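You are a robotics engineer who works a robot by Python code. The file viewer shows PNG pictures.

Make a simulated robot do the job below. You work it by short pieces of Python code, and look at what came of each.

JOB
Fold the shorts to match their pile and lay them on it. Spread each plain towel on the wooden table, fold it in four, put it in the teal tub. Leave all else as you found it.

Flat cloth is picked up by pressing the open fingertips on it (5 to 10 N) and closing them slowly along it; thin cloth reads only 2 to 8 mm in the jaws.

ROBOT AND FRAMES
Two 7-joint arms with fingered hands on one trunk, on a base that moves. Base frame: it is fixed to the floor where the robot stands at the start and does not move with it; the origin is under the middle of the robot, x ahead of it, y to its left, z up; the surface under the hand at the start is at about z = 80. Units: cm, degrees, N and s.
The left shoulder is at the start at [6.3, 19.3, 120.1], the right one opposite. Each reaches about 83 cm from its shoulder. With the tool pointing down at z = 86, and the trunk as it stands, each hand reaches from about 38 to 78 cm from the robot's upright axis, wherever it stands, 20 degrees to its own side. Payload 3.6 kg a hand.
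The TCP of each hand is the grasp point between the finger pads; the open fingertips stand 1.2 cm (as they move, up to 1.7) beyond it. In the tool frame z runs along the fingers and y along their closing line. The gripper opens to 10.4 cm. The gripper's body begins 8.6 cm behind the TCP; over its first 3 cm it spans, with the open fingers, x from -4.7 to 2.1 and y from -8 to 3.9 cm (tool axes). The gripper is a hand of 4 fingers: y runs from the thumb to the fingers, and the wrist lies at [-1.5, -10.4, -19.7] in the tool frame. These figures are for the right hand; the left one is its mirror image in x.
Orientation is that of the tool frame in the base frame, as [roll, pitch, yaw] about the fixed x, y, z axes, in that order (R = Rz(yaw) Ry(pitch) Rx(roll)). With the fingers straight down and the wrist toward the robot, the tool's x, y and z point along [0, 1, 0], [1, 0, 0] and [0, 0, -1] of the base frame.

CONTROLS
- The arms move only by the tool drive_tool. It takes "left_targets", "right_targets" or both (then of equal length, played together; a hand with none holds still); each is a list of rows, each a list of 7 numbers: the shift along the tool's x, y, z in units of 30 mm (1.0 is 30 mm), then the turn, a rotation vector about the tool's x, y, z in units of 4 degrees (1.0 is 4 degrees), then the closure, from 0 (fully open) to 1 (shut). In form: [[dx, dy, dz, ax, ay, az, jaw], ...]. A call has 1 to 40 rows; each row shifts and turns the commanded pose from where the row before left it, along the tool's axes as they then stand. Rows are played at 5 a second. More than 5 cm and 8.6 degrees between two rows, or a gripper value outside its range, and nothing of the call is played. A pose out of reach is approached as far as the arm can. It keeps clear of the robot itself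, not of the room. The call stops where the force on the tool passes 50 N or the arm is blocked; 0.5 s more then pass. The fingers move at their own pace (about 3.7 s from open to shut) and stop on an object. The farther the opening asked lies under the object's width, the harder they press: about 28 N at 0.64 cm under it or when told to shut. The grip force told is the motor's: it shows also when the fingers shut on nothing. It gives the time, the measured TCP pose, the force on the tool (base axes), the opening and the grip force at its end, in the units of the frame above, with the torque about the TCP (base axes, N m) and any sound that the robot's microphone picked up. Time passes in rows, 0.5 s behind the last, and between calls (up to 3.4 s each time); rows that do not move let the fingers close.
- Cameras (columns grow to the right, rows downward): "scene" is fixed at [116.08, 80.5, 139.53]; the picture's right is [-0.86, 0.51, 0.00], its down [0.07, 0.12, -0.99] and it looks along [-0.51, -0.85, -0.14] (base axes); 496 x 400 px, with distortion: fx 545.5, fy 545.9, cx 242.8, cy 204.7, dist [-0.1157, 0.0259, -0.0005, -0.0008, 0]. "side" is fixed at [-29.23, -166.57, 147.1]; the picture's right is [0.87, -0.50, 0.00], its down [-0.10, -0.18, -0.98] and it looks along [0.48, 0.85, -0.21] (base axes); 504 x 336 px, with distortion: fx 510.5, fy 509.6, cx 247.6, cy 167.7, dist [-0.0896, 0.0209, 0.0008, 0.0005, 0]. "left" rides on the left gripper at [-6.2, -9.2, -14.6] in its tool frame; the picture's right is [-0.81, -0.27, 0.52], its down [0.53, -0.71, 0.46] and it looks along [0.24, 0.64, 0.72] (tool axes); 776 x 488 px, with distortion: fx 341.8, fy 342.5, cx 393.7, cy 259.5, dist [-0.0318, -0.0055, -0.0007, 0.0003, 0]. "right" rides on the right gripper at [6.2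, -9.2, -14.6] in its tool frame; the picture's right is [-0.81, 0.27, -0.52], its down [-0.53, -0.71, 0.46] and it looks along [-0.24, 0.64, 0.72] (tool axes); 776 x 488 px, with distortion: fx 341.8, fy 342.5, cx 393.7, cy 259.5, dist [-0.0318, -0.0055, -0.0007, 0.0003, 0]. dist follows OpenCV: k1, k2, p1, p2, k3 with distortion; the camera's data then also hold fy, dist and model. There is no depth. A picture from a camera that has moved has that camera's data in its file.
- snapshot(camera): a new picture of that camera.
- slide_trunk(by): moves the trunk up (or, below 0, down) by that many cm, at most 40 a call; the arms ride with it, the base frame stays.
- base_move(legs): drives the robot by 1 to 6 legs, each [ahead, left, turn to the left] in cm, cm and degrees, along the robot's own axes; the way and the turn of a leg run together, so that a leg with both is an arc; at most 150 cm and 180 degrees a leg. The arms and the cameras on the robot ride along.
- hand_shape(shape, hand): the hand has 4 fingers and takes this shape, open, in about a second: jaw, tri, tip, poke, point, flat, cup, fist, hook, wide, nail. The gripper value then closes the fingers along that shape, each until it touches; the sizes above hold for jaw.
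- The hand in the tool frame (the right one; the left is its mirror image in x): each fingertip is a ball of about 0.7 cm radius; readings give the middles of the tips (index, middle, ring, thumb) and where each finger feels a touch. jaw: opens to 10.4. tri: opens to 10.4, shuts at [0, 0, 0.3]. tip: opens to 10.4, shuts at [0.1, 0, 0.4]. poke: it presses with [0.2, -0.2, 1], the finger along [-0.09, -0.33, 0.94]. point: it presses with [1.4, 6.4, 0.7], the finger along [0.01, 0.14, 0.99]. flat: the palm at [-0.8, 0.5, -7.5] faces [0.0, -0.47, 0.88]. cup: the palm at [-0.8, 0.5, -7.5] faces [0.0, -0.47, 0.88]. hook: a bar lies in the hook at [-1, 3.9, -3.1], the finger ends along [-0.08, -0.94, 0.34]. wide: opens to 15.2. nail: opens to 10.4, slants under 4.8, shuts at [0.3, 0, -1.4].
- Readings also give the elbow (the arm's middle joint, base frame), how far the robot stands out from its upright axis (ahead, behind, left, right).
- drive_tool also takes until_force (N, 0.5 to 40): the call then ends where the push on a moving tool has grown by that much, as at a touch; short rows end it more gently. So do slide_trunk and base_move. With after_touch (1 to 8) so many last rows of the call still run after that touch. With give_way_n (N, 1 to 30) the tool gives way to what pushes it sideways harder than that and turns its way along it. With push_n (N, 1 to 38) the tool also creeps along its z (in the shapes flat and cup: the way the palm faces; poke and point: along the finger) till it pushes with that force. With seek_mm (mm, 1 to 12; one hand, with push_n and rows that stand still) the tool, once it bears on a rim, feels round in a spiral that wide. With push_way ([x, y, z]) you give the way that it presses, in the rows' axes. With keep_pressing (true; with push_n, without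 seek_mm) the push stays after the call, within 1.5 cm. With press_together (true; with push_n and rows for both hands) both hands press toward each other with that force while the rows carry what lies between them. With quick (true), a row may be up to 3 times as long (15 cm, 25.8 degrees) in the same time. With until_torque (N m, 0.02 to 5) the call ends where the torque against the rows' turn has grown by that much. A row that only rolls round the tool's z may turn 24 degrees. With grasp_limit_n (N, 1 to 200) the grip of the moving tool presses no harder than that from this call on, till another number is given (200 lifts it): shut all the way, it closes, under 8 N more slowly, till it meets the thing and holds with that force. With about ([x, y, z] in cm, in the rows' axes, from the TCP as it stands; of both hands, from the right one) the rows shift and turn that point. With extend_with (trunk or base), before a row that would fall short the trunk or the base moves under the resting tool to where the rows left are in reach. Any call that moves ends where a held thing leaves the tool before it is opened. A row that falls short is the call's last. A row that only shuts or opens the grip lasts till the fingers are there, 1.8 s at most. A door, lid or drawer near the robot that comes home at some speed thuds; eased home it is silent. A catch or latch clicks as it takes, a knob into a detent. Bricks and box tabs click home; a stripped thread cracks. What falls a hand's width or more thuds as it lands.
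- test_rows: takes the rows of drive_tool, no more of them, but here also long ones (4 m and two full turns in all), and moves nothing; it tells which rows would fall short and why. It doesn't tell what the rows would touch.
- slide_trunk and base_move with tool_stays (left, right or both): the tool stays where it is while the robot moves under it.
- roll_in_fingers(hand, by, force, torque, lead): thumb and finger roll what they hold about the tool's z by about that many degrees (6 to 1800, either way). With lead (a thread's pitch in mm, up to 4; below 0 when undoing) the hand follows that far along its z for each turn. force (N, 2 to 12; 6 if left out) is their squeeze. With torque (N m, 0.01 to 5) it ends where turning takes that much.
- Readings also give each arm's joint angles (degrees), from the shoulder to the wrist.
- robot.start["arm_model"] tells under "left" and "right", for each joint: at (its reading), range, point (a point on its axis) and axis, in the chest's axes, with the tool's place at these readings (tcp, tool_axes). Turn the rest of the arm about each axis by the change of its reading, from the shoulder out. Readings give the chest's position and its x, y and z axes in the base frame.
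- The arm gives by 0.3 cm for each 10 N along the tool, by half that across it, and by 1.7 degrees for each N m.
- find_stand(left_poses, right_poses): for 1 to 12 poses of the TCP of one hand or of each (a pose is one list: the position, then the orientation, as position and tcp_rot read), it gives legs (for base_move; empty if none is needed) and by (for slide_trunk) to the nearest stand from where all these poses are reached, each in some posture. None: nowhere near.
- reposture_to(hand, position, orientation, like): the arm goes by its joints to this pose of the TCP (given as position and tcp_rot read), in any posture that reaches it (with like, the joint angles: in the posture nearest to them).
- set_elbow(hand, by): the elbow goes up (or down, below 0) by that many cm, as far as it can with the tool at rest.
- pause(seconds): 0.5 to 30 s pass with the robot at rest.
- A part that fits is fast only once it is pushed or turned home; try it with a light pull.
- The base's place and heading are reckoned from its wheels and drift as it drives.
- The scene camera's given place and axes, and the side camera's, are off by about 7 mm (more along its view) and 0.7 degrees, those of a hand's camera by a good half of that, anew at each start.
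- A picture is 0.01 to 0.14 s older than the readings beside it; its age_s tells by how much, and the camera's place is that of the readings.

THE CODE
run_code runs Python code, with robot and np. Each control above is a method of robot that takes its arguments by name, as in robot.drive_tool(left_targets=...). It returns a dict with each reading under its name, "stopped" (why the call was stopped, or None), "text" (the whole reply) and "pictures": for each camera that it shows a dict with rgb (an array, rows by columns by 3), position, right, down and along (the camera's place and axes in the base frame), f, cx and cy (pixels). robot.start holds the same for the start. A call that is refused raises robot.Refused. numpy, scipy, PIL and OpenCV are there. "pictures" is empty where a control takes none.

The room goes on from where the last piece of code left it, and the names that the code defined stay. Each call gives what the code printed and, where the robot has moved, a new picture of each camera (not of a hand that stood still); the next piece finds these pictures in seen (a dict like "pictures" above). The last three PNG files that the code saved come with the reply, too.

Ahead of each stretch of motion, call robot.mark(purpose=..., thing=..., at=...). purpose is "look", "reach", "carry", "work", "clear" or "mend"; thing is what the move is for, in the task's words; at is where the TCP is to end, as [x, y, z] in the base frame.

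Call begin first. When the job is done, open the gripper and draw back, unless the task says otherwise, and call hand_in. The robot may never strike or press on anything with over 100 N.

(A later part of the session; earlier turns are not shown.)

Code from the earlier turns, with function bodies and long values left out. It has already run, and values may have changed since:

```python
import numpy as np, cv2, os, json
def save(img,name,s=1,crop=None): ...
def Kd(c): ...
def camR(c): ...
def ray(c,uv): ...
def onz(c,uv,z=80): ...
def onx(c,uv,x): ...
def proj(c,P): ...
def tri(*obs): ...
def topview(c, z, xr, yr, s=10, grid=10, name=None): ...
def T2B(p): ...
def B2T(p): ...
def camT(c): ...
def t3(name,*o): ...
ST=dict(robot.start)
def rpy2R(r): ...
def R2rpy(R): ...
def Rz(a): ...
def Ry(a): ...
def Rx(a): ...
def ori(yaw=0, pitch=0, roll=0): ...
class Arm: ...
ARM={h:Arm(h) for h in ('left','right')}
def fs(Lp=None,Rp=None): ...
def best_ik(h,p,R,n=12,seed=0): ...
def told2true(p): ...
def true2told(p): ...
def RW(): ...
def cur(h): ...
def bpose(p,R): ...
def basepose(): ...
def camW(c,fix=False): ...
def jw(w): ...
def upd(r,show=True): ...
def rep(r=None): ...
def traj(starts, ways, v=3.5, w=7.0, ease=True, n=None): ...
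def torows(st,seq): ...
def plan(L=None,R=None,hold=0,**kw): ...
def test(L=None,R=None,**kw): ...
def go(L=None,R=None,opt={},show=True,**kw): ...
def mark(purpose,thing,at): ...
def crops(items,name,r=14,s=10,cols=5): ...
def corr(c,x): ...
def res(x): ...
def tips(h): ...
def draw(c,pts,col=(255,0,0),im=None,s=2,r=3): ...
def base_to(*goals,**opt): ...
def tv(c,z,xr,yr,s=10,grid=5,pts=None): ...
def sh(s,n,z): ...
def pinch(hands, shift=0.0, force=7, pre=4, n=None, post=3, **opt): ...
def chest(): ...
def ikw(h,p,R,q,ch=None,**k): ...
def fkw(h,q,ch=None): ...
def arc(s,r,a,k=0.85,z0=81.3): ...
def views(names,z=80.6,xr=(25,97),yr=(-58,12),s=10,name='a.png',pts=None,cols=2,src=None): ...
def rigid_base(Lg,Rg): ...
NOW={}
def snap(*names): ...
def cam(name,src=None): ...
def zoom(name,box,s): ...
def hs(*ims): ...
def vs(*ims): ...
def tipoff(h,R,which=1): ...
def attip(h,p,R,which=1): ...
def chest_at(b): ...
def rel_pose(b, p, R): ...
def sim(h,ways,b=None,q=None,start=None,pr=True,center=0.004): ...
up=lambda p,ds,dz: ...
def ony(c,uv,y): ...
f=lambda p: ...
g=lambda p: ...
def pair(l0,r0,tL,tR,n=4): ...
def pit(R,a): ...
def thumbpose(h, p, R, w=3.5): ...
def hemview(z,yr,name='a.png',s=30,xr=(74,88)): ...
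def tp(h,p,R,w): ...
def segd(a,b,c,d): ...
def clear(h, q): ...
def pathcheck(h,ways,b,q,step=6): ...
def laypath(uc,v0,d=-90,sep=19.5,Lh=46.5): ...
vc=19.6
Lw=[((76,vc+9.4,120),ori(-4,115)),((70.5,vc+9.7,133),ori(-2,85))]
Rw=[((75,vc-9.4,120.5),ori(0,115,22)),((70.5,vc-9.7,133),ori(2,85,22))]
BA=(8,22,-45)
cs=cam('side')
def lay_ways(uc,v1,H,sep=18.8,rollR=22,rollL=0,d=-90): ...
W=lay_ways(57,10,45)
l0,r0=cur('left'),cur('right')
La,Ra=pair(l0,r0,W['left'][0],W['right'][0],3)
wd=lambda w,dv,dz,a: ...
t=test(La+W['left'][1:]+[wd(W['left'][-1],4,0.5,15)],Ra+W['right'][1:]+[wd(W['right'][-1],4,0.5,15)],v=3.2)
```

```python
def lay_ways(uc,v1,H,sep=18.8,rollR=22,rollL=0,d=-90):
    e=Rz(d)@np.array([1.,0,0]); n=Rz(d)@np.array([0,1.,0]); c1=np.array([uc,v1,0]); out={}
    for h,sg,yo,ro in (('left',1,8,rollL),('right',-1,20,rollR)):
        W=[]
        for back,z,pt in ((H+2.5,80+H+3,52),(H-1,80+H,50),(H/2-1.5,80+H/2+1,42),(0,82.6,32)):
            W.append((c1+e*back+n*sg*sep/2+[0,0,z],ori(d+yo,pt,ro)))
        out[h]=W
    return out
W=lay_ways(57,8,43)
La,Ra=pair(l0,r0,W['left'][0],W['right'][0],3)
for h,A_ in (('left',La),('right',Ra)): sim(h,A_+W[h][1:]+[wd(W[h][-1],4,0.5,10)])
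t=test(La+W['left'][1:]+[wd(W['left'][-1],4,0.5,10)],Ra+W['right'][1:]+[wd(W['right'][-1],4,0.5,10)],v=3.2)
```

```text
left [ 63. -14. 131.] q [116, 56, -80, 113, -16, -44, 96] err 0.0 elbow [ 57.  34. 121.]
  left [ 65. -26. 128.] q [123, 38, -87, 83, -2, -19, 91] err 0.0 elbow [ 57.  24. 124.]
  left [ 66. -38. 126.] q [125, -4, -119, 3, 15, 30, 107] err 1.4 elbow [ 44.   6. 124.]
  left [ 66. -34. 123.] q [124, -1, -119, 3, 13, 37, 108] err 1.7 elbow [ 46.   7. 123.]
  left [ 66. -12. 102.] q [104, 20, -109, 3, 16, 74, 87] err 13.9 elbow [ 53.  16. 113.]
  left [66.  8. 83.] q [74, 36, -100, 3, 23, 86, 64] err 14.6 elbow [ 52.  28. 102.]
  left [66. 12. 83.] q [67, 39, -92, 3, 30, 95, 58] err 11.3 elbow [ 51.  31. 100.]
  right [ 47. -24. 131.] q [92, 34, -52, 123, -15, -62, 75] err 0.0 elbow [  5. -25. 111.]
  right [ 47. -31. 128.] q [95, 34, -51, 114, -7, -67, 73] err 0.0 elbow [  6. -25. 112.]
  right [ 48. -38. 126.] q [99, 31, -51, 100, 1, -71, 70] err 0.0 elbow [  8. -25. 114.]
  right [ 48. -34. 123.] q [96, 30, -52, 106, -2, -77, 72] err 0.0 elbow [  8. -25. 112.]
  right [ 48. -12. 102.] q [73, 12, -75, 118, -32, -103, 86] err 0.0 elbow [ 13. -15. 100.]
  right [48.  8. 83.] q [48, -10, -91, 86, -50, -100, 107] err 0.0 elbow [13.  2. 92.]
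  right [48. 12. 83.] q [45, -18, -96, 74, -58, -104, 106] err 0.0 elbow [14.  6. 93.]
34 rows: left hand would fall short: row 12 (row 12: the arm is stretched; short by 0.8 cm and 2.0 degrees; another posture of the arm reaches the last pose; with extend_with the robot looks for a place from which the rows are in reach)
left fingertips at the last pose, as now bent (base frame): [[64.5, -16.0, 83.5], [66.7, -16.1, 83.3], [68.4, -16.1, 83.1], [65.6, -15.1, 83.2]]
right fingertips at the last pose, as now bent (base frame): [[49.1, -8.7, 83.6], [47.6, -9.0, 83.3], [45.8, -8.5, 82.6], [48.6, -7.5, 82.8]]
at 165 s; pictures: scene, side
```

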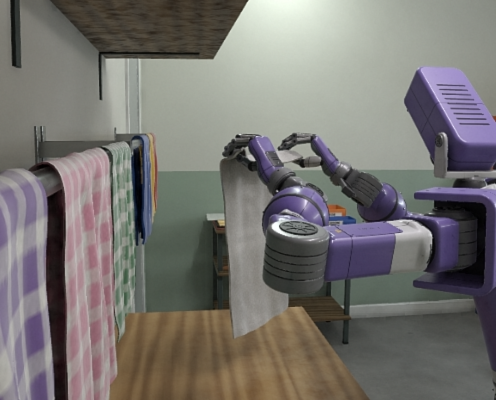

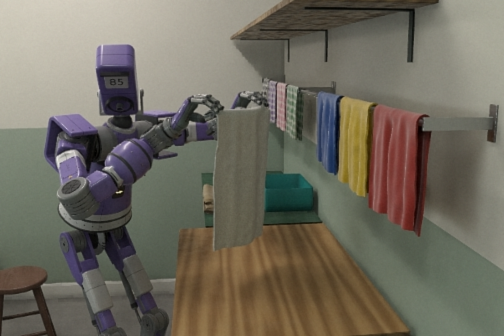

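```python
def lay_ways(uc,v1,H,sep=18.8,rollR=22,rollL=0,d=-90,k=0.95):
    e=Rz(d)@np.array([1.,0,0]); n=Rz(d)@np.array([0,1.,0]); c1=np.array([uc,v1,0]); out={}
    for h,sg,yo,ro in (('left',1,0,rollL),('right',-1,24,rollR)):
        W=[]
        for back,z,pt in ((k*H+1.5,80+H+3,48),(k*H-1.5,80+H,46),(H/2-1.5,80+H/2+1,40),(0,82.6,32)):
            W.append((c1+e*back+n*sg*sep/2+[0,0,z],ori(d+yo,pt,ro)))
        out[h]=W
    return out
W=lay_ways(57.5,9,43,d=-97)
La,Ra=pair(l0,r0,W['left'][0],W['right'][0],3)
for h,A_ in (('left',La),('right',Ra)): sim(h,A_+W[h][1:]+[wd(W[h][-1],4,0.5,10)])
t=test(La+W['left'][1:]+[wd(W['left'][-1],4,0.5,10)],Ra+W['right'][1:]+[wd(W['right'][-1],4,0.5,10)],v=3.2)
```

```text
left [ 62. -13. 131.] q [117, 59, -80, 116, -14, -37, 96] err 0.0 elbow [ 57.  36. 121.]
  left [ 62. -24. 128.] q [128, 43, -93, 87, 3, -8, 91] err 0.0 elbow [ 57.  27. 125.]
  left [ 62. -34. 126.] q [129, 4, -115, 14, 11, 44, 106] err 0.0 elbow [ 47.   9. 126.]
  left [ 62. -31. 123.] q [132, 18, -114, 42, 10, 32, 102] err 0.0 elbow [ 52.  15. 128.]
  left [ 64. -12. 102.] q [114, 56, -105, 83, 6, 24, 79] err 0.0 elbow [ 57.  34. 119.]
  left [67.  8. 83.] q [84, 68, -100, 72, 12, 44, 53] err 0.0 elbow [ 54.  42. 112.]
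  left [67. 12. 83.] q [74, 70, -94, 67, 22, 58, 42] err 0.0 elbow [ 53.  44. 111.]
  right [ 45. -22. 131.] q [92, 34, -52, 128, -14, -69, 73] err 0.0 elbow [  6. -25. 111.]
  right [ 43. -27. 128.] q [94, 34, -50, 125, -5, -81, 71] err 0.0 elbow [  6. -25. 112.]
  right [ 43. -32. 126.] q [97, 31, -48, 115, 2, -90, 69] err 0.0 elbow [  7. -25. 113.]
  right [ 43. -29. 123.] q [95, 29, -50, 119, 0, -95, 71] err 0.0 elbow [  8. -25. 112.]
  right [ 46. -10. 102.] q [74, 9, -78, 121, -33, -112, 87] err 0.0 elbow [ 14. -14. 100.]
  right [48. 10. 83.] q [48, -16, -92, 79, -49, -104, 110] err 0.0 elbow [14.  4. 93.]
  right [48. 14. 83.] q [37, -22, -90, 68, -68, -99, 106] err 0.7 elbow [13. 10. 93.]
32 rows: right hand would fall short: row 31, 32 (row 31: the arm would meet the robot's body; short by 0.6 cm and 1.0 degrees; no clear posture reaches the last pose from here; it does with the base 0.0 cm ahead and 10.0 to the left; it does with the tool turned by [14.0, 2.0, 3.0] degrees about the base axes; with extend_with the robot looks for a place from which the rows are in reach)
left fingertips at the last pose, as now bent (base frame): [[64.7, -15.9, 83.4], [66.8, -16.6, 83.4], [68.4, -17.1, 83.3], [66.0, -15.3, 83.2]]
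right fingertips at the last pose, as now bent (base frame): [[50.5, -7.0, 83.6], [49.0, -7.3, 83.2], [47.3, -6.7, 82.6], [50.1, -5.8, 82.7]]
at 165 s; pictures: scene, side
```

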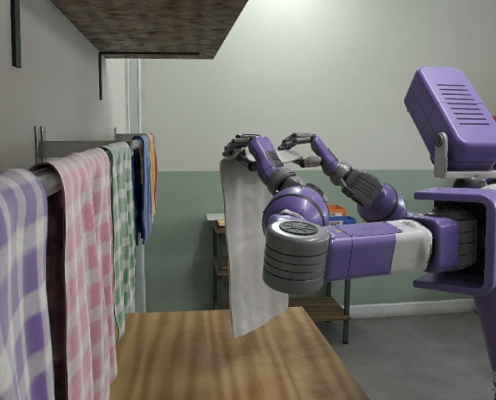

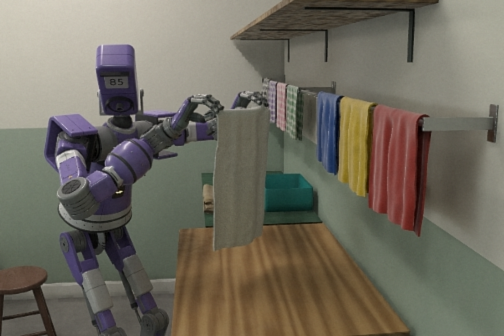

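```python
def layW(uc,pts,sep=18.8,rollR=22,rollL=0,yl=-92,yr=-68):
    return {h:[(np.array([uc+sg*sep/2,v,z]),ori(y,pt,ro)) for v,z,pt in pts] for h,sg,y,ro in (('left',1,yl,rollL),('right',-1,yr,rollR))}
for p0,yl in ((45,-92),(32,-92),(32,-100)):
    print(p0,yl)
    W=layW(56,[(-26,126,p0),(-23,123,p0),(-4,102,35),(6,82.6,30),(10,83,20)],yl=yl)
    La,Ra=pair(l0,r0,W['left'][0],W['right'][0],3)
    for h,A_ in (('left',La),('right',Ra)): sim(h,A_+W[h][1:])
```

```text
45 -92
  left [ 63. -10. 131.] q [118, 64, -80, 119, -11, -37, 94] err 0.0 elbow [ 57.  38. 121.]
  left [ 64. -18. 128.] q [133, 52, -98, 94, 15, -10, 82] err 0.0 elbow [ 57.  32. 126.]
  left [ 65. -26. 126.] q [144, 25, -130, 53, 26, 29, 97] err 0.0 elbow [ 53.  20. 133.]
  left [ 65. -23. 123.] q [144, 33, -126, 65, 25, 24, 91] err 0.0 elbow [ 54.  24. 132.]
  left [ 65.  -4. 102.] q [132, 66, -127, 95, 13, 20, 75] err 0.0 elbow [ 56.  40. 123.]
  left [65.  6. 83.] q [94, 69, -112, 82, 25, 32, 45] err 0.0 elbow [ 55.  42. 114.]
  left [65. 10. 83.] q [108, 74, -124, 88, 7, 26, 62] err 0.0 elbow [ 55.  44. 117.]
  right [ 46. -20. 131.] q [93, 31, -53, 127, -13, -70, 72] err 0.0 elbow [  7. -25. 111.]
  right [ 46. -23. 128.] q [96, 28, -51, 124, -4, -84, 70] err 0.0 elbow [  9. -24. 112.]
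  right [ 47. -26. 126.] q [99, 23, -49, 115, 4, -95, 69] err 0.0 elbow [ 12. -24. 114.]
  right [ 47. -23. 123.] q [96, 21, -53, 119, -1, -99, 72] err 0.0 elbow [ 12. -23. 112.]
  right [ 47.  -4. 102.] q [72, 3, -78, 121, -31, -114, 85] err 0.0 elbow [ 16. -11.  99.]
  right [47.  6. 83.] q [51, -4, -92, 93, -45, -100, 107] err 0.0 elbow [12. -2. 92.]
  right [47. 10. 83.] q [48, -9, -88, 95, -40, -101, 105] err 0.0 elbow [12.  1. 92.]
32 -92
  left [ 63. -10. 131.] q [122, 64, -82, 118, 0, -37, 86] err 0.0 elbow [ 57.  38. 122.]
  left [ 64. -18. 128.] q [150, 47, -116, 91, 51, -8, 57] err 0.0 elbow [ 55.  32. 132.]
  left [ 65. -26. 126.] q [147, 14, -145, 38, 21, 43, 116] err 0.0 elbow [ 49.  16. 134.]
  left [ 65. -23. 123.] q [151, 22, -142, 55, 19, 35, 110] err 0.0 elbow [ 51.  20. 135.]
  left [ 65.  -4. 102.] q [131, 67, -125, 95, 10, 20, 77] err 0.0 elbow [ 56.  40. 122.]
  left [65.  6. 83.] q [92, 69, -110, 82, 23, 32, 46] err 0.0 elbow [ 55.  42. 114.]
  left [65. 10. 83.] q [106, 74, -122, 88, 5, 26, 64] err 0.0 elbow [ 54.  44. 117.]
  right [ 46. -20. 131.] q [95, 30, -52, 127, -7, -74, 72] err 0.0 elbow [  8. -25. 112.]
  right [ 46. -23. 128.] q [100, 26, -49, 121, 7, -89, 70] err 0.0 elbow [ 10. -24. 114.]
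  right [ 47. -26. 126.] q [104, 21, -46, 108, 17, -101, 69] err 0.0 elbow [ 13. -24. 116.]
  right [ 47. -23. 123.] q [101, 20, -49, 114, 14, -104, 74] err 0.0 elbow [ 13. -23. 115.]
  right [ 47.  -4. 102.] q [72, 3, -78, 121, -31, -114, 85] err 0.0 elbow [ 16. -11.  99.]
  right [47.  6. 83.] q [51, -4, -92, 93, -44, -100, 107] err 0.0 elbow [12. -2. 92.]
  right [47. 10. 83.] q [48, -9, -88, 95, -39, -101, 105] err 0.0 elbow [12.  1. 92.]
32 -100
  left [ 63. -10. 131.] q [122, 65, -82, 117, -1, -32, 86] err 0.0 elbow [ 56.  39. 122.]
  left [ 64. -18. 128.] q [156, 44, -128, 87, 45, 5, 68] err 0.0 elbow [ 54.  31. 134.]
  left [ 65. -26. 126.] q [136, 7, -146, 11, 24, 63, 115] err 0.6 elbow [ 49.  11. 129.]
  left [ 65. -23. 123.] q [145, 19, -142, 41, 22, 49, 107] err 0.0 elbow [ 51.  18. 133.]
  left [ 65.  -4. 102.] q [133, 62, -130, 87, 13, 33, 74] err 0.0 elbow [ 57.  38. 123.]
  left [65.  6. 83.] q [99, 65, -120, 74, 21, 43, 49] err 0.0 elbow [ 56.  40. 114.]
  left [65. 10. 83.] q [111, 70, -128, 82, 6, 36, 61] err 0.0 elbow [ 55.  42. 117.]
  right [ 46. -20. 131.] q [95, 30, -52, 127, -7, -74, 72] err 0.0 elbow [  8. -25. 112.]
  right [ 46. -23. 128.] q [100, 26, -49, 121, 7, -89, 70] err 0.0 elbow [ 10. -24. 114.]
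  right [ 47. -26. 126.] q [104, 21, -46, 108, 17, -101, 69] err 0.0 elbow [ 13. -24. 116.]
  right [ 47. -23. 123.] q [101, 20, -49, 114, 14, -104, 74] err 0.0 elbow [ 13. -23. 115.]
  right [ 47.  -4. 102.] q [72, 3, -78, 121, -31, -114, 85] err 0.0 elbow [ 16. -11.  99.]
  right [47.  6. 83.] q [51, -4, -92, 93, -44, -100, 107] err 0.0 elbow [12. -2. 92.]
  right [47. 10. 83.] q [48, -9, -88, 95, -39, -101, 105] err 0.0 elbow [12.  1. 92.]
at 165 s; pictures: none, as the robot has not moved
```

```python
def swivel(h,q,dz,ch=None):
    q=np.array(q,float); p,R,pts=fkw(h,q,ch); z0=pts[3][2]; A=ARM[h]
    for k in range(200):
        pp,RR,pt,ax=A.fk(q,True); J=np.vstack([np.cross(ax,pp-pt).T,20*ax.T]); nv_=np.linalg.svd(J)[2][-1]
        z=fkw(h,q,ch)[2][3][2]
        if abs(z-z0)>=abs(dz): break
        s=np.sign((fkw(h,q+nv_,ch)[2][3][2]-z)*dz); q2,e,a=ikw(h,p,R,q+s*nv_*2,ch,it=4,center=0)
        if e>0.1 or clear(h,q2)<1: break
        q=q2
    return q
for dz in (-8,-14):
    q=swivel('left',ST['left_joint angles'],dz); print(dz,q.round(),fkw('left',q)[2][3].round(),clear('left',q))
    for p0,yl in ((45,-88),(35,-88)):
        W=layW(56,[(-26,126,p0),(-23,123,p0),(-4,102,35),(6,82.6,30),(10,83,20)],yl=yl)
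        La,Ra=pair(l0,r0,W['left'][0],W['right'][0],3)
        sim('left',La+W['left'][1:],q=q)
```

```text
-8 [ 80.  60. -39. 135. -23. -57.  79.] [ 55.  39. 112.] 19.142583394015027
  left [ 63. -10. 131.] q [93, 57, -48, 119, 1, -38, 70] err 0.0 elbow [ 57.  36. 115.]
  left [ 64. -18. 128.] q [116, 51, -73, 96, 38, -20, 48] err 0.0 elbow [ 57.  31. 121.]
  left [ 65. -26. 126.] q [152, 21, -146, 59, 54, 27, 82] err 0.0 elbow [ 51.  20. 136.]
  left [ 65. -23. 123.] q [151, 30, -140, 70, 53, 22, 73] err 0.0 elbow [ 53.  24. 135.]
  left [ 65.  -4. 102.] q [142, 64, -140, 99, 38, 17, 54] err 0.0 elbow [ 56.  40. 125.]
  left [65.  6. 83.] q [103, 68, -126, 86, 43, 30, 32] err 0.0 elbow [ 55.  41. 116.]
  left [65. 10. 83.] q [118, 73, -138, 92, 26, 22, 49] err 0.0 elbow [ 55.  43. 119.]
  left [ 63. -10. 131.] q [96, 58, -50, 119, 8, -40, 65] err 0.0 elbow [ 57.  36. 116.]
  left [ 64. -18. 128.] q [120, 50, -74, 94, 55, -26, 33] err 0.0 elbow [ 57.  31. 123.]
  left [ 65. -26. 126.] q [126, 25, -75, 49, 110, -43, -26] err 0.0 elbow [ 54.  18. 126.]
  left [ 65. -23. 123.] q [122, 34, -76, 63, 108, -39, -21] err 0.0 elbow [ 56.  22. 124.]
  left [ 65.  -4. 102.] q [85, 70, -66, 99, 124, -21, -48] err 0.0 elbow [ 55.  42. 114.]
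  left [65.  6. 83.] q [42, 65, -40, 86, 149, -27, -94] err 0.0 elbow [ 50.  46. 106.]
  left [65. 10. 83.] q [48, 74, -50, 92, 139, -25, -79] err 0.0 elbow [ 51.  48. 111.]
-14 [ 68.  49. -23. 135. -18. -52.  63.] [ 54.  35. 106.] 19.144739924854242
  left [ 63. -10. 131.] q [83, 51, -35, 119, 7, -39, 55] err 0.0 elbow [ 56.  34. 111.]
  left [ 64. -18. 128.] q [107, 49, -60, 96, 45, -24, 34] err 0.0 elbow [ 57.  30. 118.]
  left [ 65. -26. 126.] q [119, 31, -70, 59, 110, -32, -27] err 0.0 elbow [ 56.  20. 123.]
  left [ 65. -23. 123.] q [115, 38, -70, 70, 108, -29, -24] err 0.0 elbow [ 57.  24. 121.]
  left [ 65.  -4. 102.] q [83, 70, -63, 99, 122, -22, -47] err 0.0 elbow [ 55.  42. 114.]
  left [65.  6. 83.] q [40, 64, -38, 86, 146, -28, -93] err 0.0 elbow [ 50.  46. 106.]
  left [65. 10. 83.] q [46, 74, -48, 92, 137, -26, -78] err 0.0 elbow [ 51.  48. 111.]
  left [ 63. -10. 131.] q [87, 52, -37, 119, 13, -41, 52] err 0.0 elbow [ 56.  34. 112.]
  left [ 64. -18. 128.] q [110, 47, -59, 94, 56, -33, 24] err 0.0 elbow [ 57.  29. 119.]
  left [ 65. -26. 126.] q [121, 24, -63, 49, 100, -47, -24] err 0.0 elbow [ 54.  17. 124.]
  left [ 65. -23. 123.] q [116, 32, -64, 63, 98, -45, -19] err 0.0 elbow [ 56.  22. 122.]
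  left [ 65.  -4. 102.] q [76, 68, -55, 99, 117, -24, -43] err 0.0 elbow [ 54.  42. 113.]
  left [65.  6. 83.] q [37, 62, -33, 86, 140, -29, -88] err 0.0 elbow [ 49.  46. 105.]
  left [65. 10. 83.] q [41, 72, -41, 92, 132, -27, -75] err 0.0 elbow [ 51.  48. 110.]
at 165 s; pictures: none, as the robot has not moved
```

```python
mark('work','white towel',(46.6,-6,102.5))
r=upd(robot.set_elbow(hand='left',by=-14))
l0,r0=cur('left'),cur('right')
W=layW(56,[(-27,126,36),(-24,123,36),(-6,102.5,34)],yl=-88)
La,Ra=pair(l0,r0,W['left'][0],W['right'][0],3)
sim('left',La+W['left'][1:])
t=test(La+W['left'][1:],Ra+W['right'][1:],v=2.8,w=6)
if 'every row' in t['text']: r=go(La+W['left'][1:],Ra+W['right'][1:],v=2.8,w=6)
```

```text
left [ 60.8  -2.8 133. ] z [ 0.67 -0.74 -0.08] y [ 0.05 -0.06  1.  ] F [-0.4 -0.3 -0.8] w 0.14 g 28.8 q [68, 48, -22, 135, -17, -52, 61]
right [ 47.1 -16.3 132.9] z [ 0.93 -0.37 -0.08] y [ 0.06 -0.06  1.  ] F [ 0.5 -0.4  0.5] w 0.37 g 27.7 q [91, 32, -55, 127, -25, -55, 77]
t 166.3 base [  8.4  22.1 -45.7] chest [17.82, 12.86, 120.83] [0.3282, -0.8417, -0.4287] out [57.0, 26.0, 49.0, 41.0]
  left [ 63. -11. 131.] q [86, 51, -36, 119, 13, -42, 51] err 0.0 elbow [ 56.  33. 112.]
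  left [ 64. -19. 128.] q [110, 45, -59, 93, 55, -32, 24] err 0.0 elbow [ 58.  29. 119.]
  left [ 65. -27. 126.] q [121, 22, -63, 47, 100, -46, -25] err 0.0 elbow [ 54.  17. 124.]
  left [ 65. -24. 123.] q [116, 31, -63, 61, 98, -43, -20] err 0.0 elbow [ 56.  21. 122.]
  left [ 65.  -6. 102.] q [81, 65, -58, 97, 110, -25, -36] err 0.0 elbow [ 55.  41. 113.]
24 rows: every row is in reach
left fingertips at the last pose, as now bent (base frame): [[56.3, -32.1, 102.7], [58.4, -32.4, 102.7], [60.2, -32.6, 102.6], [57.5, -31.3, 102.6]]
right fingertips at the last pose, as now bent (base frame): [[41.0, -24.8, 102.9], [39.5, -25.2, 102.5], [37.8, -24.6, 101.8], [40.5, -23.6, 102.3]]
24 rows
left [ 65.4  -6.1 102.6] z [ 0.02 -0.56 -0.83] y [ 0.03 -0.83  0.56] F [-0.3 -0.1 -0.4] w 0.14 g 27.6 q [78, 64, -54, 97, 108, -26, -35]
right [ 46.5  -6.  102.5] z [ 0.54 -0.34 -0.77] y [ 0.31 -0.77  0.56] F [ 0.5 -0.2  0.3] w 0.34 g 27.9 q [80, 7, -81, 123, -21, -116, 92]
t 171.8 base [  8.4  22.1 -45.7] chest [17.81, 12.87, 120.89] [0.3283, -0.8422, -0.4277] out [64.0, 26.0, 54.0, 27.0]
at 172 s; pictures: scene, right, left, side
```

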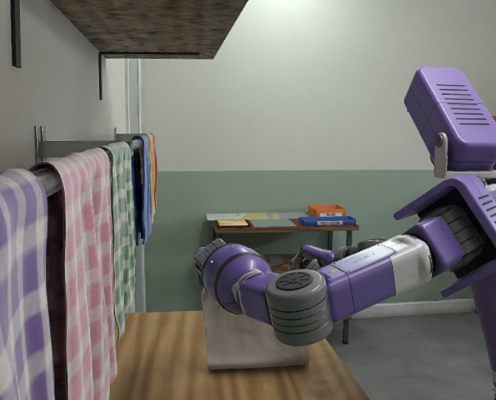

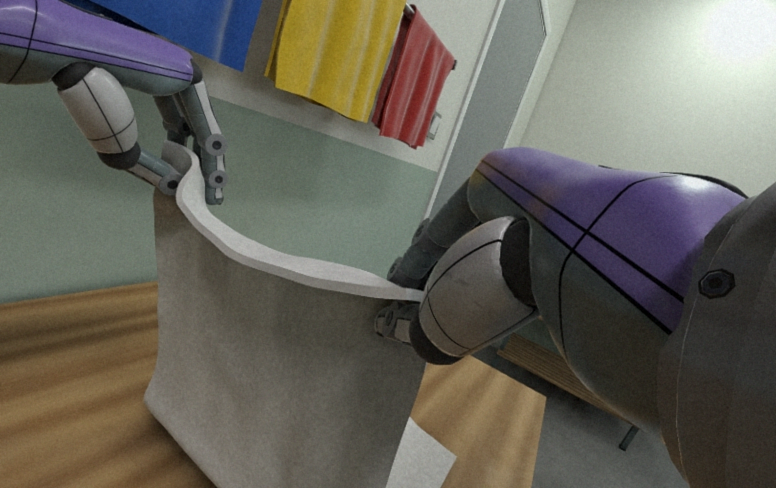

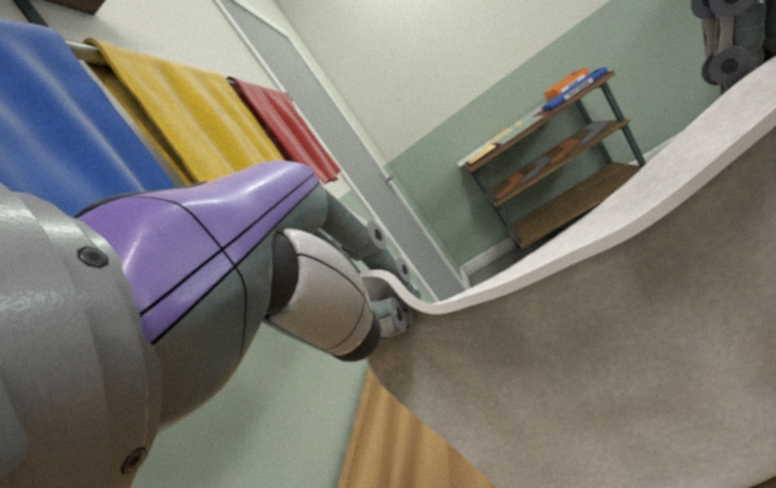

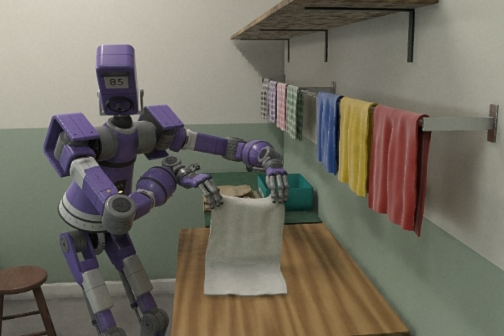

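```python
u,v,hd=basepose()
mark('work','white towel',(46.6,17,82.6))
r=base_to((u-1,v+11.5,hd))
if not r['stopped']:
    v0=(cur('left')[0][1]+cur('right')[0][1])/2
    W=layW(56,[(v0+7,91,33),(v0+12,82.6,30)],yl=-88)
    t=test(W['left'],W['right'],v=2.2)
    if 'every row' in t['text']: r=go(W['left'],W['right'],v=2.2)
snap()
views(('side','scene','left','right'),z=80.4,xr=(30,82),yr=(-38,32))
```

```text
left [ 64.5   5.3 102.5] z [ 0.02 -0.56 -0.83] y [ 0.03 -0.83  0.56] F [-0.1  0.1 -0.6] w 0.14 g 27.6 q [78, 64, -54, 97, 108, -26, -35]
right [ 45.6   5.4 102.6] z [ 0.54 -0.34 -0.77] y [ 0.32 -0.76  0.56] F [ 0.5 -0.3  0.3] w 0.34 g 28.5 q [80, 7, -81, 123, -20, -116, 92]
t 173.7 base [  7.1  33.3 -45.7] chest [21.42, 23.66, 120.89] [0.329, -0.842, -0.4275] out [64.0, 26.0, 54.0, 27.0]
13 rows: every row is in reach
left fingertips at the last pose, as now bent (base frame): [[65.6, -10.6, 82.7], [67.7, -11.0, 82.7], [69.4, -11.2, 82.7], [66.7, -9.8, 82.7]]
right fingertips at the last pose, as now bent (base frame): [[50.2, -3.3, 82.9], [48.7, -3.8, 82.5], [47.0, -3.2, 81.9], [49.8, -2.0, 82.3]]
13 rows
left [65.4 17.3 82.6] z [ 0.01 -0.5  -0.87] y [ 0.03 -0.87  0.5 ] F [ 0.   0.  -0.2] w 0.14 g 28.0 q [38, 61, -30, 84, 136, -32, -86]
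right [46.6 17.3 82.7] z [ 0.52 -0.29 -0.8 ] y [ 0.33 -0.8   0.5 ] F [ 0.5 -0.6  0.4] w 0.32 g 27.8 q [51, -5, -90, 92, -45, -98, 107]
t 176.8 base [  7.1  33.3 -45.7] chest [21.4, 23.64, 120.89] [0.329, -0.8419, -0.4277] out [56.0, 26.0, 54.0, 26.0]
at 177 s; pictures: scene, right, left, side, a.png
```

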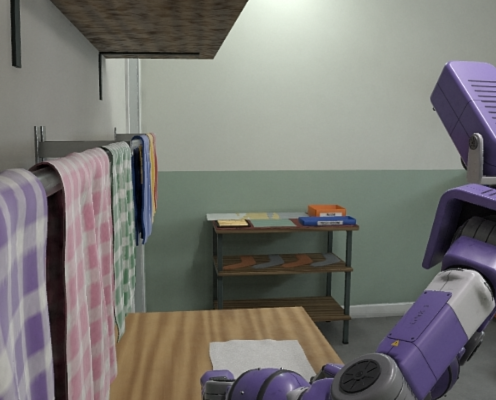

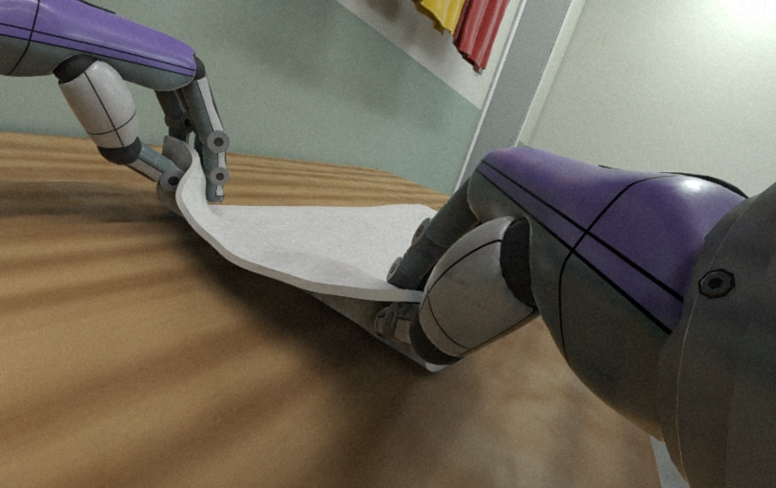

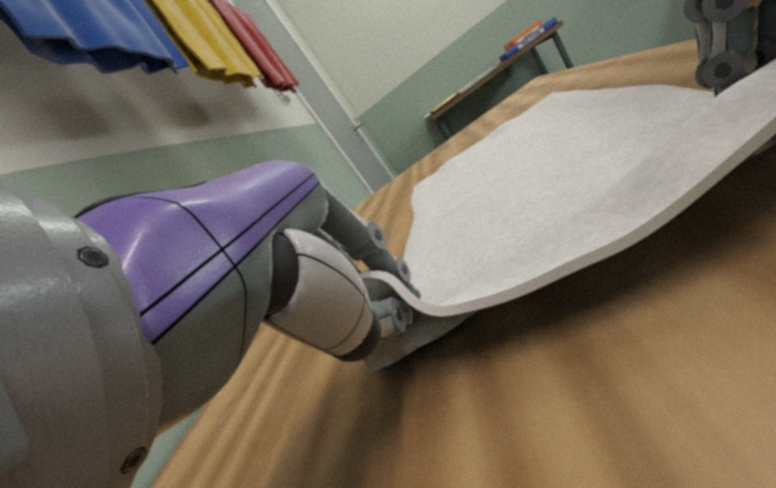

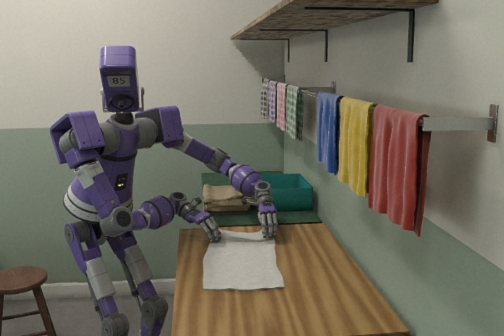

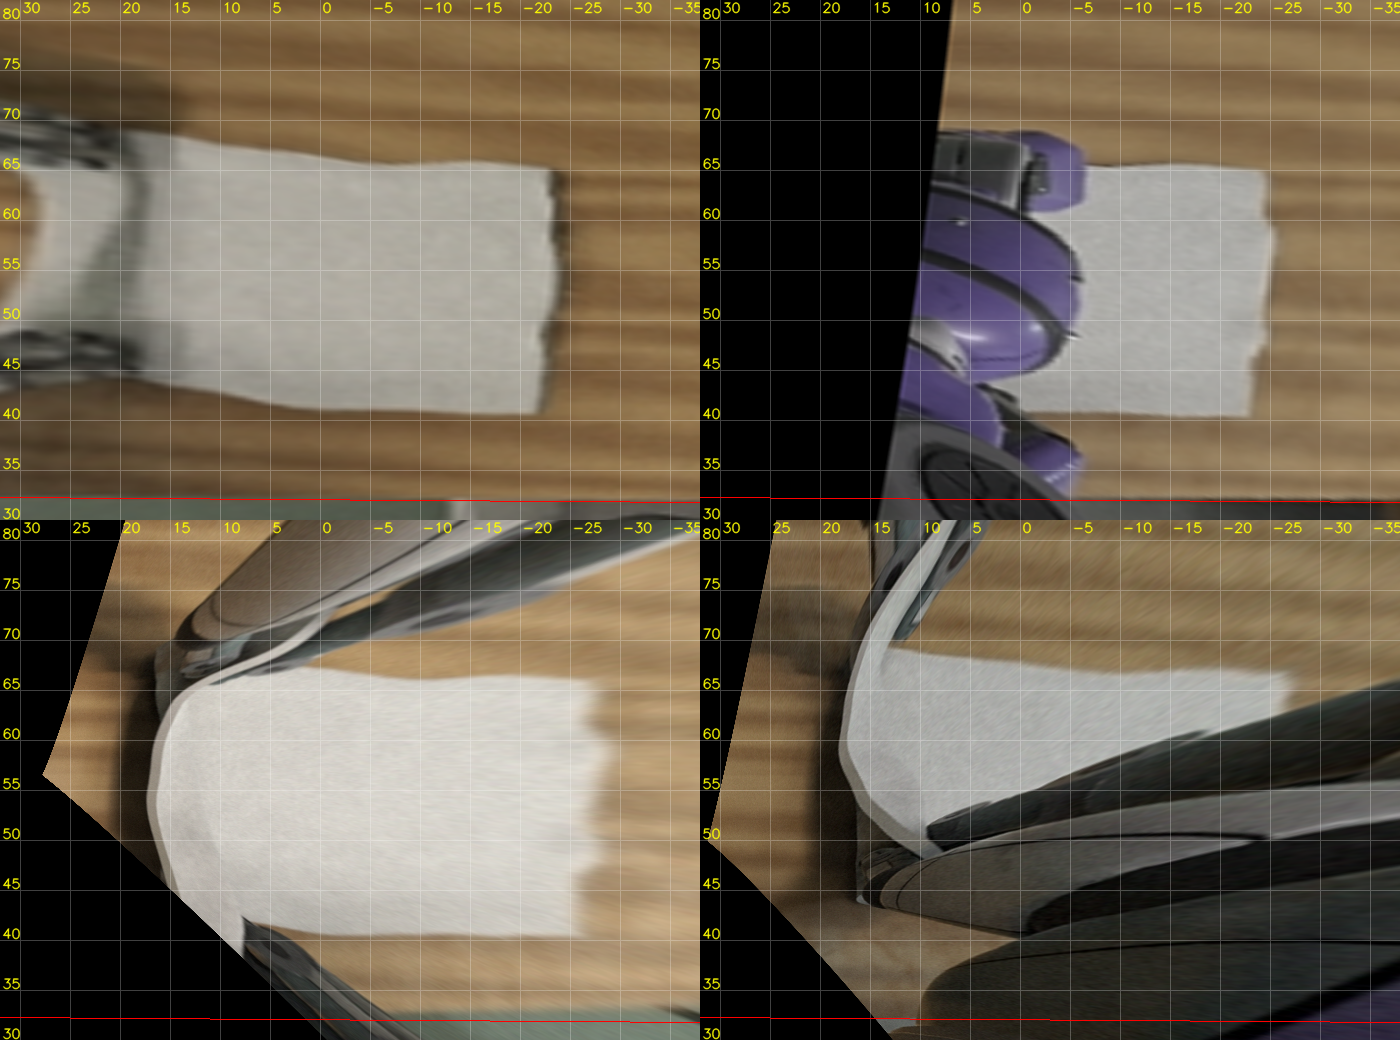

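```python
l0,r0=cur('left'),cur('right')
d1=np.array([-2.2,1.2,-0.2])
Lw=[(l0[0]+d1,None,1.0)]; Rw=[(r0[0]+d1,None,1.0)]
Lw1=[(l0[0]+d1+[0,0.6,0.5],None,jw(2.4))]; Rw1=[(r0[0]+d1+[0,0.6,0.5],None,jw(2.4))]
Lw2=[(l0[0]+d1+[0,4.5,1.5],ori(-88,15),jw(3.2)),(l0[0]+d1+[0,5,9],ori(-88,5),jw(4))]
Rw2=[(r0[0]+d1+[-0.5,4.5,1.5],ori(-62,15,20),jw(3.2)),(r0[0]+d1+[0,3,9],ori(-45,5,10),jw(4))]
t=test(Lw+Lw1+Lw2,Rw+Rw1+Rw2,v=2)
if 'every row' in t['text']:
    r=go(Lw,Rw,v=1,ease=False,show=False)
    mark('clear','white towel',Rw2[-1][0])
    r=go(Lw1,Rw1,n=4,ease=False,show=False); r=go(Lw2,Rw2,v=2.2)
snap()
views(('side','scene','left','right'),z=80.4,xr=(30,82),yr=(-38,32))
```

```text
10 rows: every row is in reach
left fingertips at the last pose, as now bent (base frame): [[66.0, -4.0, 91.0], [68.1, -4.3, 91.1], [69.8, -4.6, 91.3], [67.1, -3.3, 91.5]]
right fingertips at the last pose, as now bent (base frame): [[50.1, 1.7, 91.2], [48.8, 0.8, 91.0], [46.9, 0.9, 91.0], [49.1, 2.7, 91.3]]
8 rows
left [63.2 23.6 91.3] z [ 0.01 -0.09 -1.  ] y [ 0.04 -1.    0.09] F [ 0.3 -0.4 -0.2] w 3.89 g 0.0 q [56, 83, -44, 107, 102, -40, -32]
right [44.4 21.5 91.5] z [ 0.18  0.06 -0.98] y [ 0.7  -0.71  0.09] F [-0.1 -0.3  0. ] w 3.93 g 0.0 q [65, -7, -79, 114, -3, -112, 83]
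t 181.6 base [  7.1  33.3 -45.7] chest [21.4, 23.63, 120.82] [0.3289, -0.8415, -0.4287] out [53.0, 26.0, 56.0, 26.0]
at 182 s; pictures: scene, right, left, side, a.png
```

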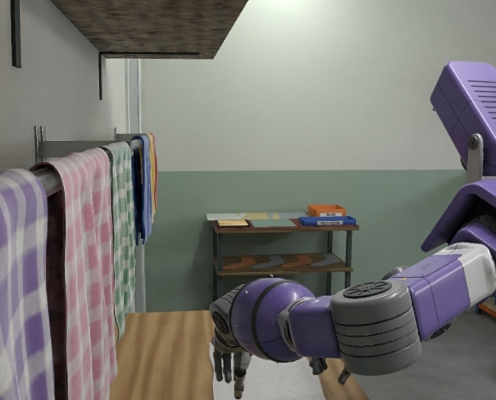

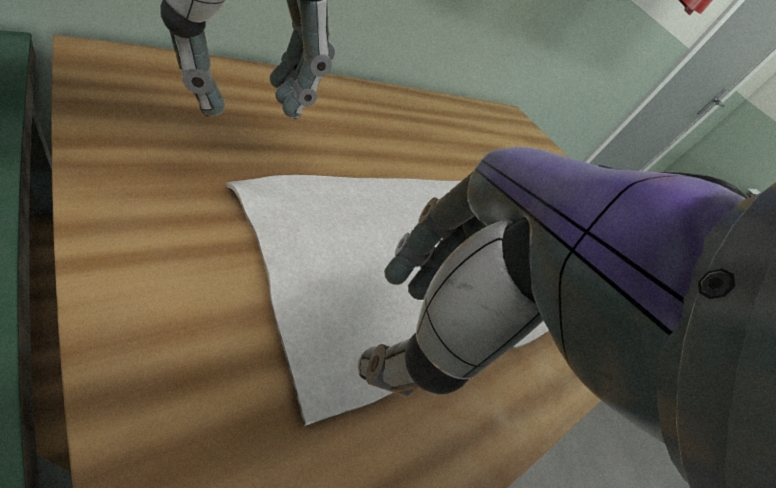

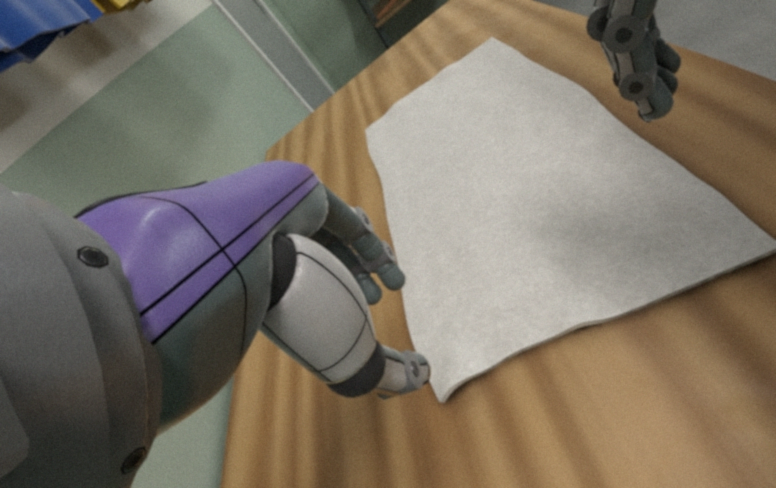

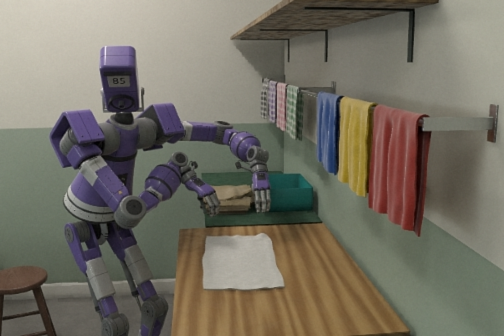

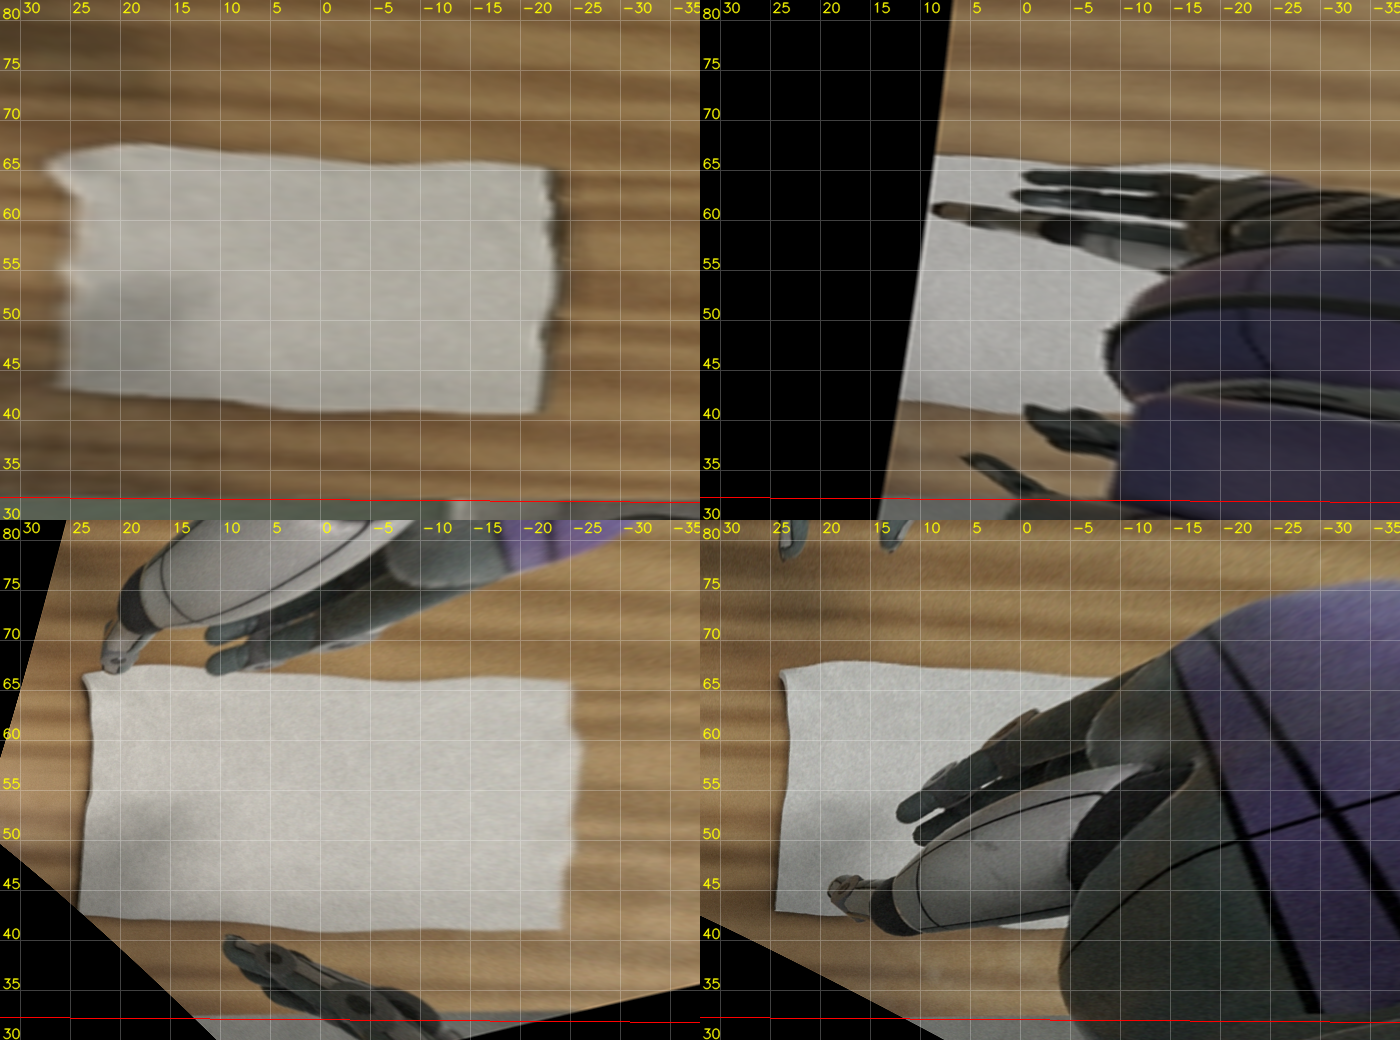

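```python
mark('reach','white towel',(44,-20,84))
r=base_to((8,-5,0))
snap()
views(('left','right'),z=80.4,xr=(30,82),yr=(-38,42))
def fold1_ways(tf,tn,hf,hn,w=4.0,inL=2.8,inR=2.8):
    # tail far/near corners, head far/near corners -> pinch poses and fold path
    tf,tn,hf,hn=[np.array([*p,0.]) for p in (tf,tn,hf,hn)]
    e=(hf+hn-tf-tn); Ln=np.linalg.norm(e)/2; e/=np.linalg.norm(e); n=np.array([e[1],-e[0],0]); a=np.degrees(np.arctan2(e[1],e[0]))-90
    s0=0.9+w/2+0.7
    return dict(e=e,n=n,a=a,L=Ln,pL=tf+e*s0-n*(inL+1.2),pR=tn+e*s0+n*inR,qL=hf-n*(inL+1.2),qR=hn+n*inR)
F=fold1_ways((65.5,-24),(41,-23.2),(67.3,23.3),(42.6,24.2)); print(F)
Z=lambda z:np.array([0,0,z])
RL1,RR1=ori(-90+F['a']),ori(90+F['a'])
sim('left',[(F['pL']+Z(86),RL1),(F['pL']+Z(81.5),),(F['pL']+20*F['e']+Z(99),),(F['qL']-3*F['e']+Z(83),ori(-90,25))])
sim('right',[(F['pR']+Z(86),RR1),(F['pR']+Z(81.5),),(F['pR']+20*F['e']+Z(99),),(F['qR']-3*F['e']+Z(83),ori(90,-25))])
```

```text
left [54.3 29.8 91.3] z [ 0.07 -0.06 -1.  ] y [ 0.75 -0.66  0.09] F [ 0.1  0.1 -0.3] w 3.89 g 0.1 q [56, 83, -44, 107, 102, -40, -32]
right [42.9 14.8 91.5] z [ 0.08  0.18 -0.98] y [1.   0.02 0.09] F [0.1 0.2 0.1] w 3.93 g 0.0 q [65, -7, -79, 114, -3, -112, 83]
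t 185.5 base [ 8.3 -4.1  0.8] chest [10.52, -8.83, 120.83] [0.8365, -0.3413, -0.4286] out [53.0, 26.0, 56.0, 26.0]
{'e': array([0.03587973, 0.99935612, 0.        ]), 'n': array([ 0.99935612, -0.03587973,  0.        ]), 'a': np.float64(-2.0561986543930146), 'L': np.float64(47.38050759542367), 'pL': array([ 61.63174258, -20.25879905,   0.        ]), 'pR': array([ 43.92736416, -19.70278124,   0.        ]), 'qL': array([63.30257554, 23.44351894,  0.        ]), 'qR': array([45.39819712, 24.09953675,  0.        ])}
  left [ 62. -20.  86.] q [88, -6, -65, 50, 79, -65, -50] err 0.0 elbow [ 43.  10. 107.]
  left [ 62. -20.  82.] q [85, -8, -66, 42, 80, -62, -56] err 0.0 elbow [ 42.   9. 106.]
  left [62. -0. 99.] q [94, 25, -56, 79, 92, -83, -46] err 0.0 elbow [ 42.  27. 111.]
  left [63. 20. 83.] q [81, 30, -43, 24, 112, -94, -110] err 0.0 elbow [ 39.  30. 106.]
  right [ 44. -20.  86.] q [82, 71, -81, 123, 94, -48, -45] err 0.0 elbow [ 27. -51. 113.]
  right [ 44. -20.  82.] q [78, 68, -84, 118, 92, -43, -49] err 0.0 elbow [ 27. -51. 111.]
  right [45.  0. 99.] q [100, 35, -76, 125, 82, -64, 0] err 0.0 elbow [ 42. -38. 114.]
  right [45. 21. 83.] q [91, -22, -90, 59, 67, -74, -8] err 0.3 elbow [ 40.  -8. 108.]
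at 186 s; pictures: scene, right, left, side, a.png
```

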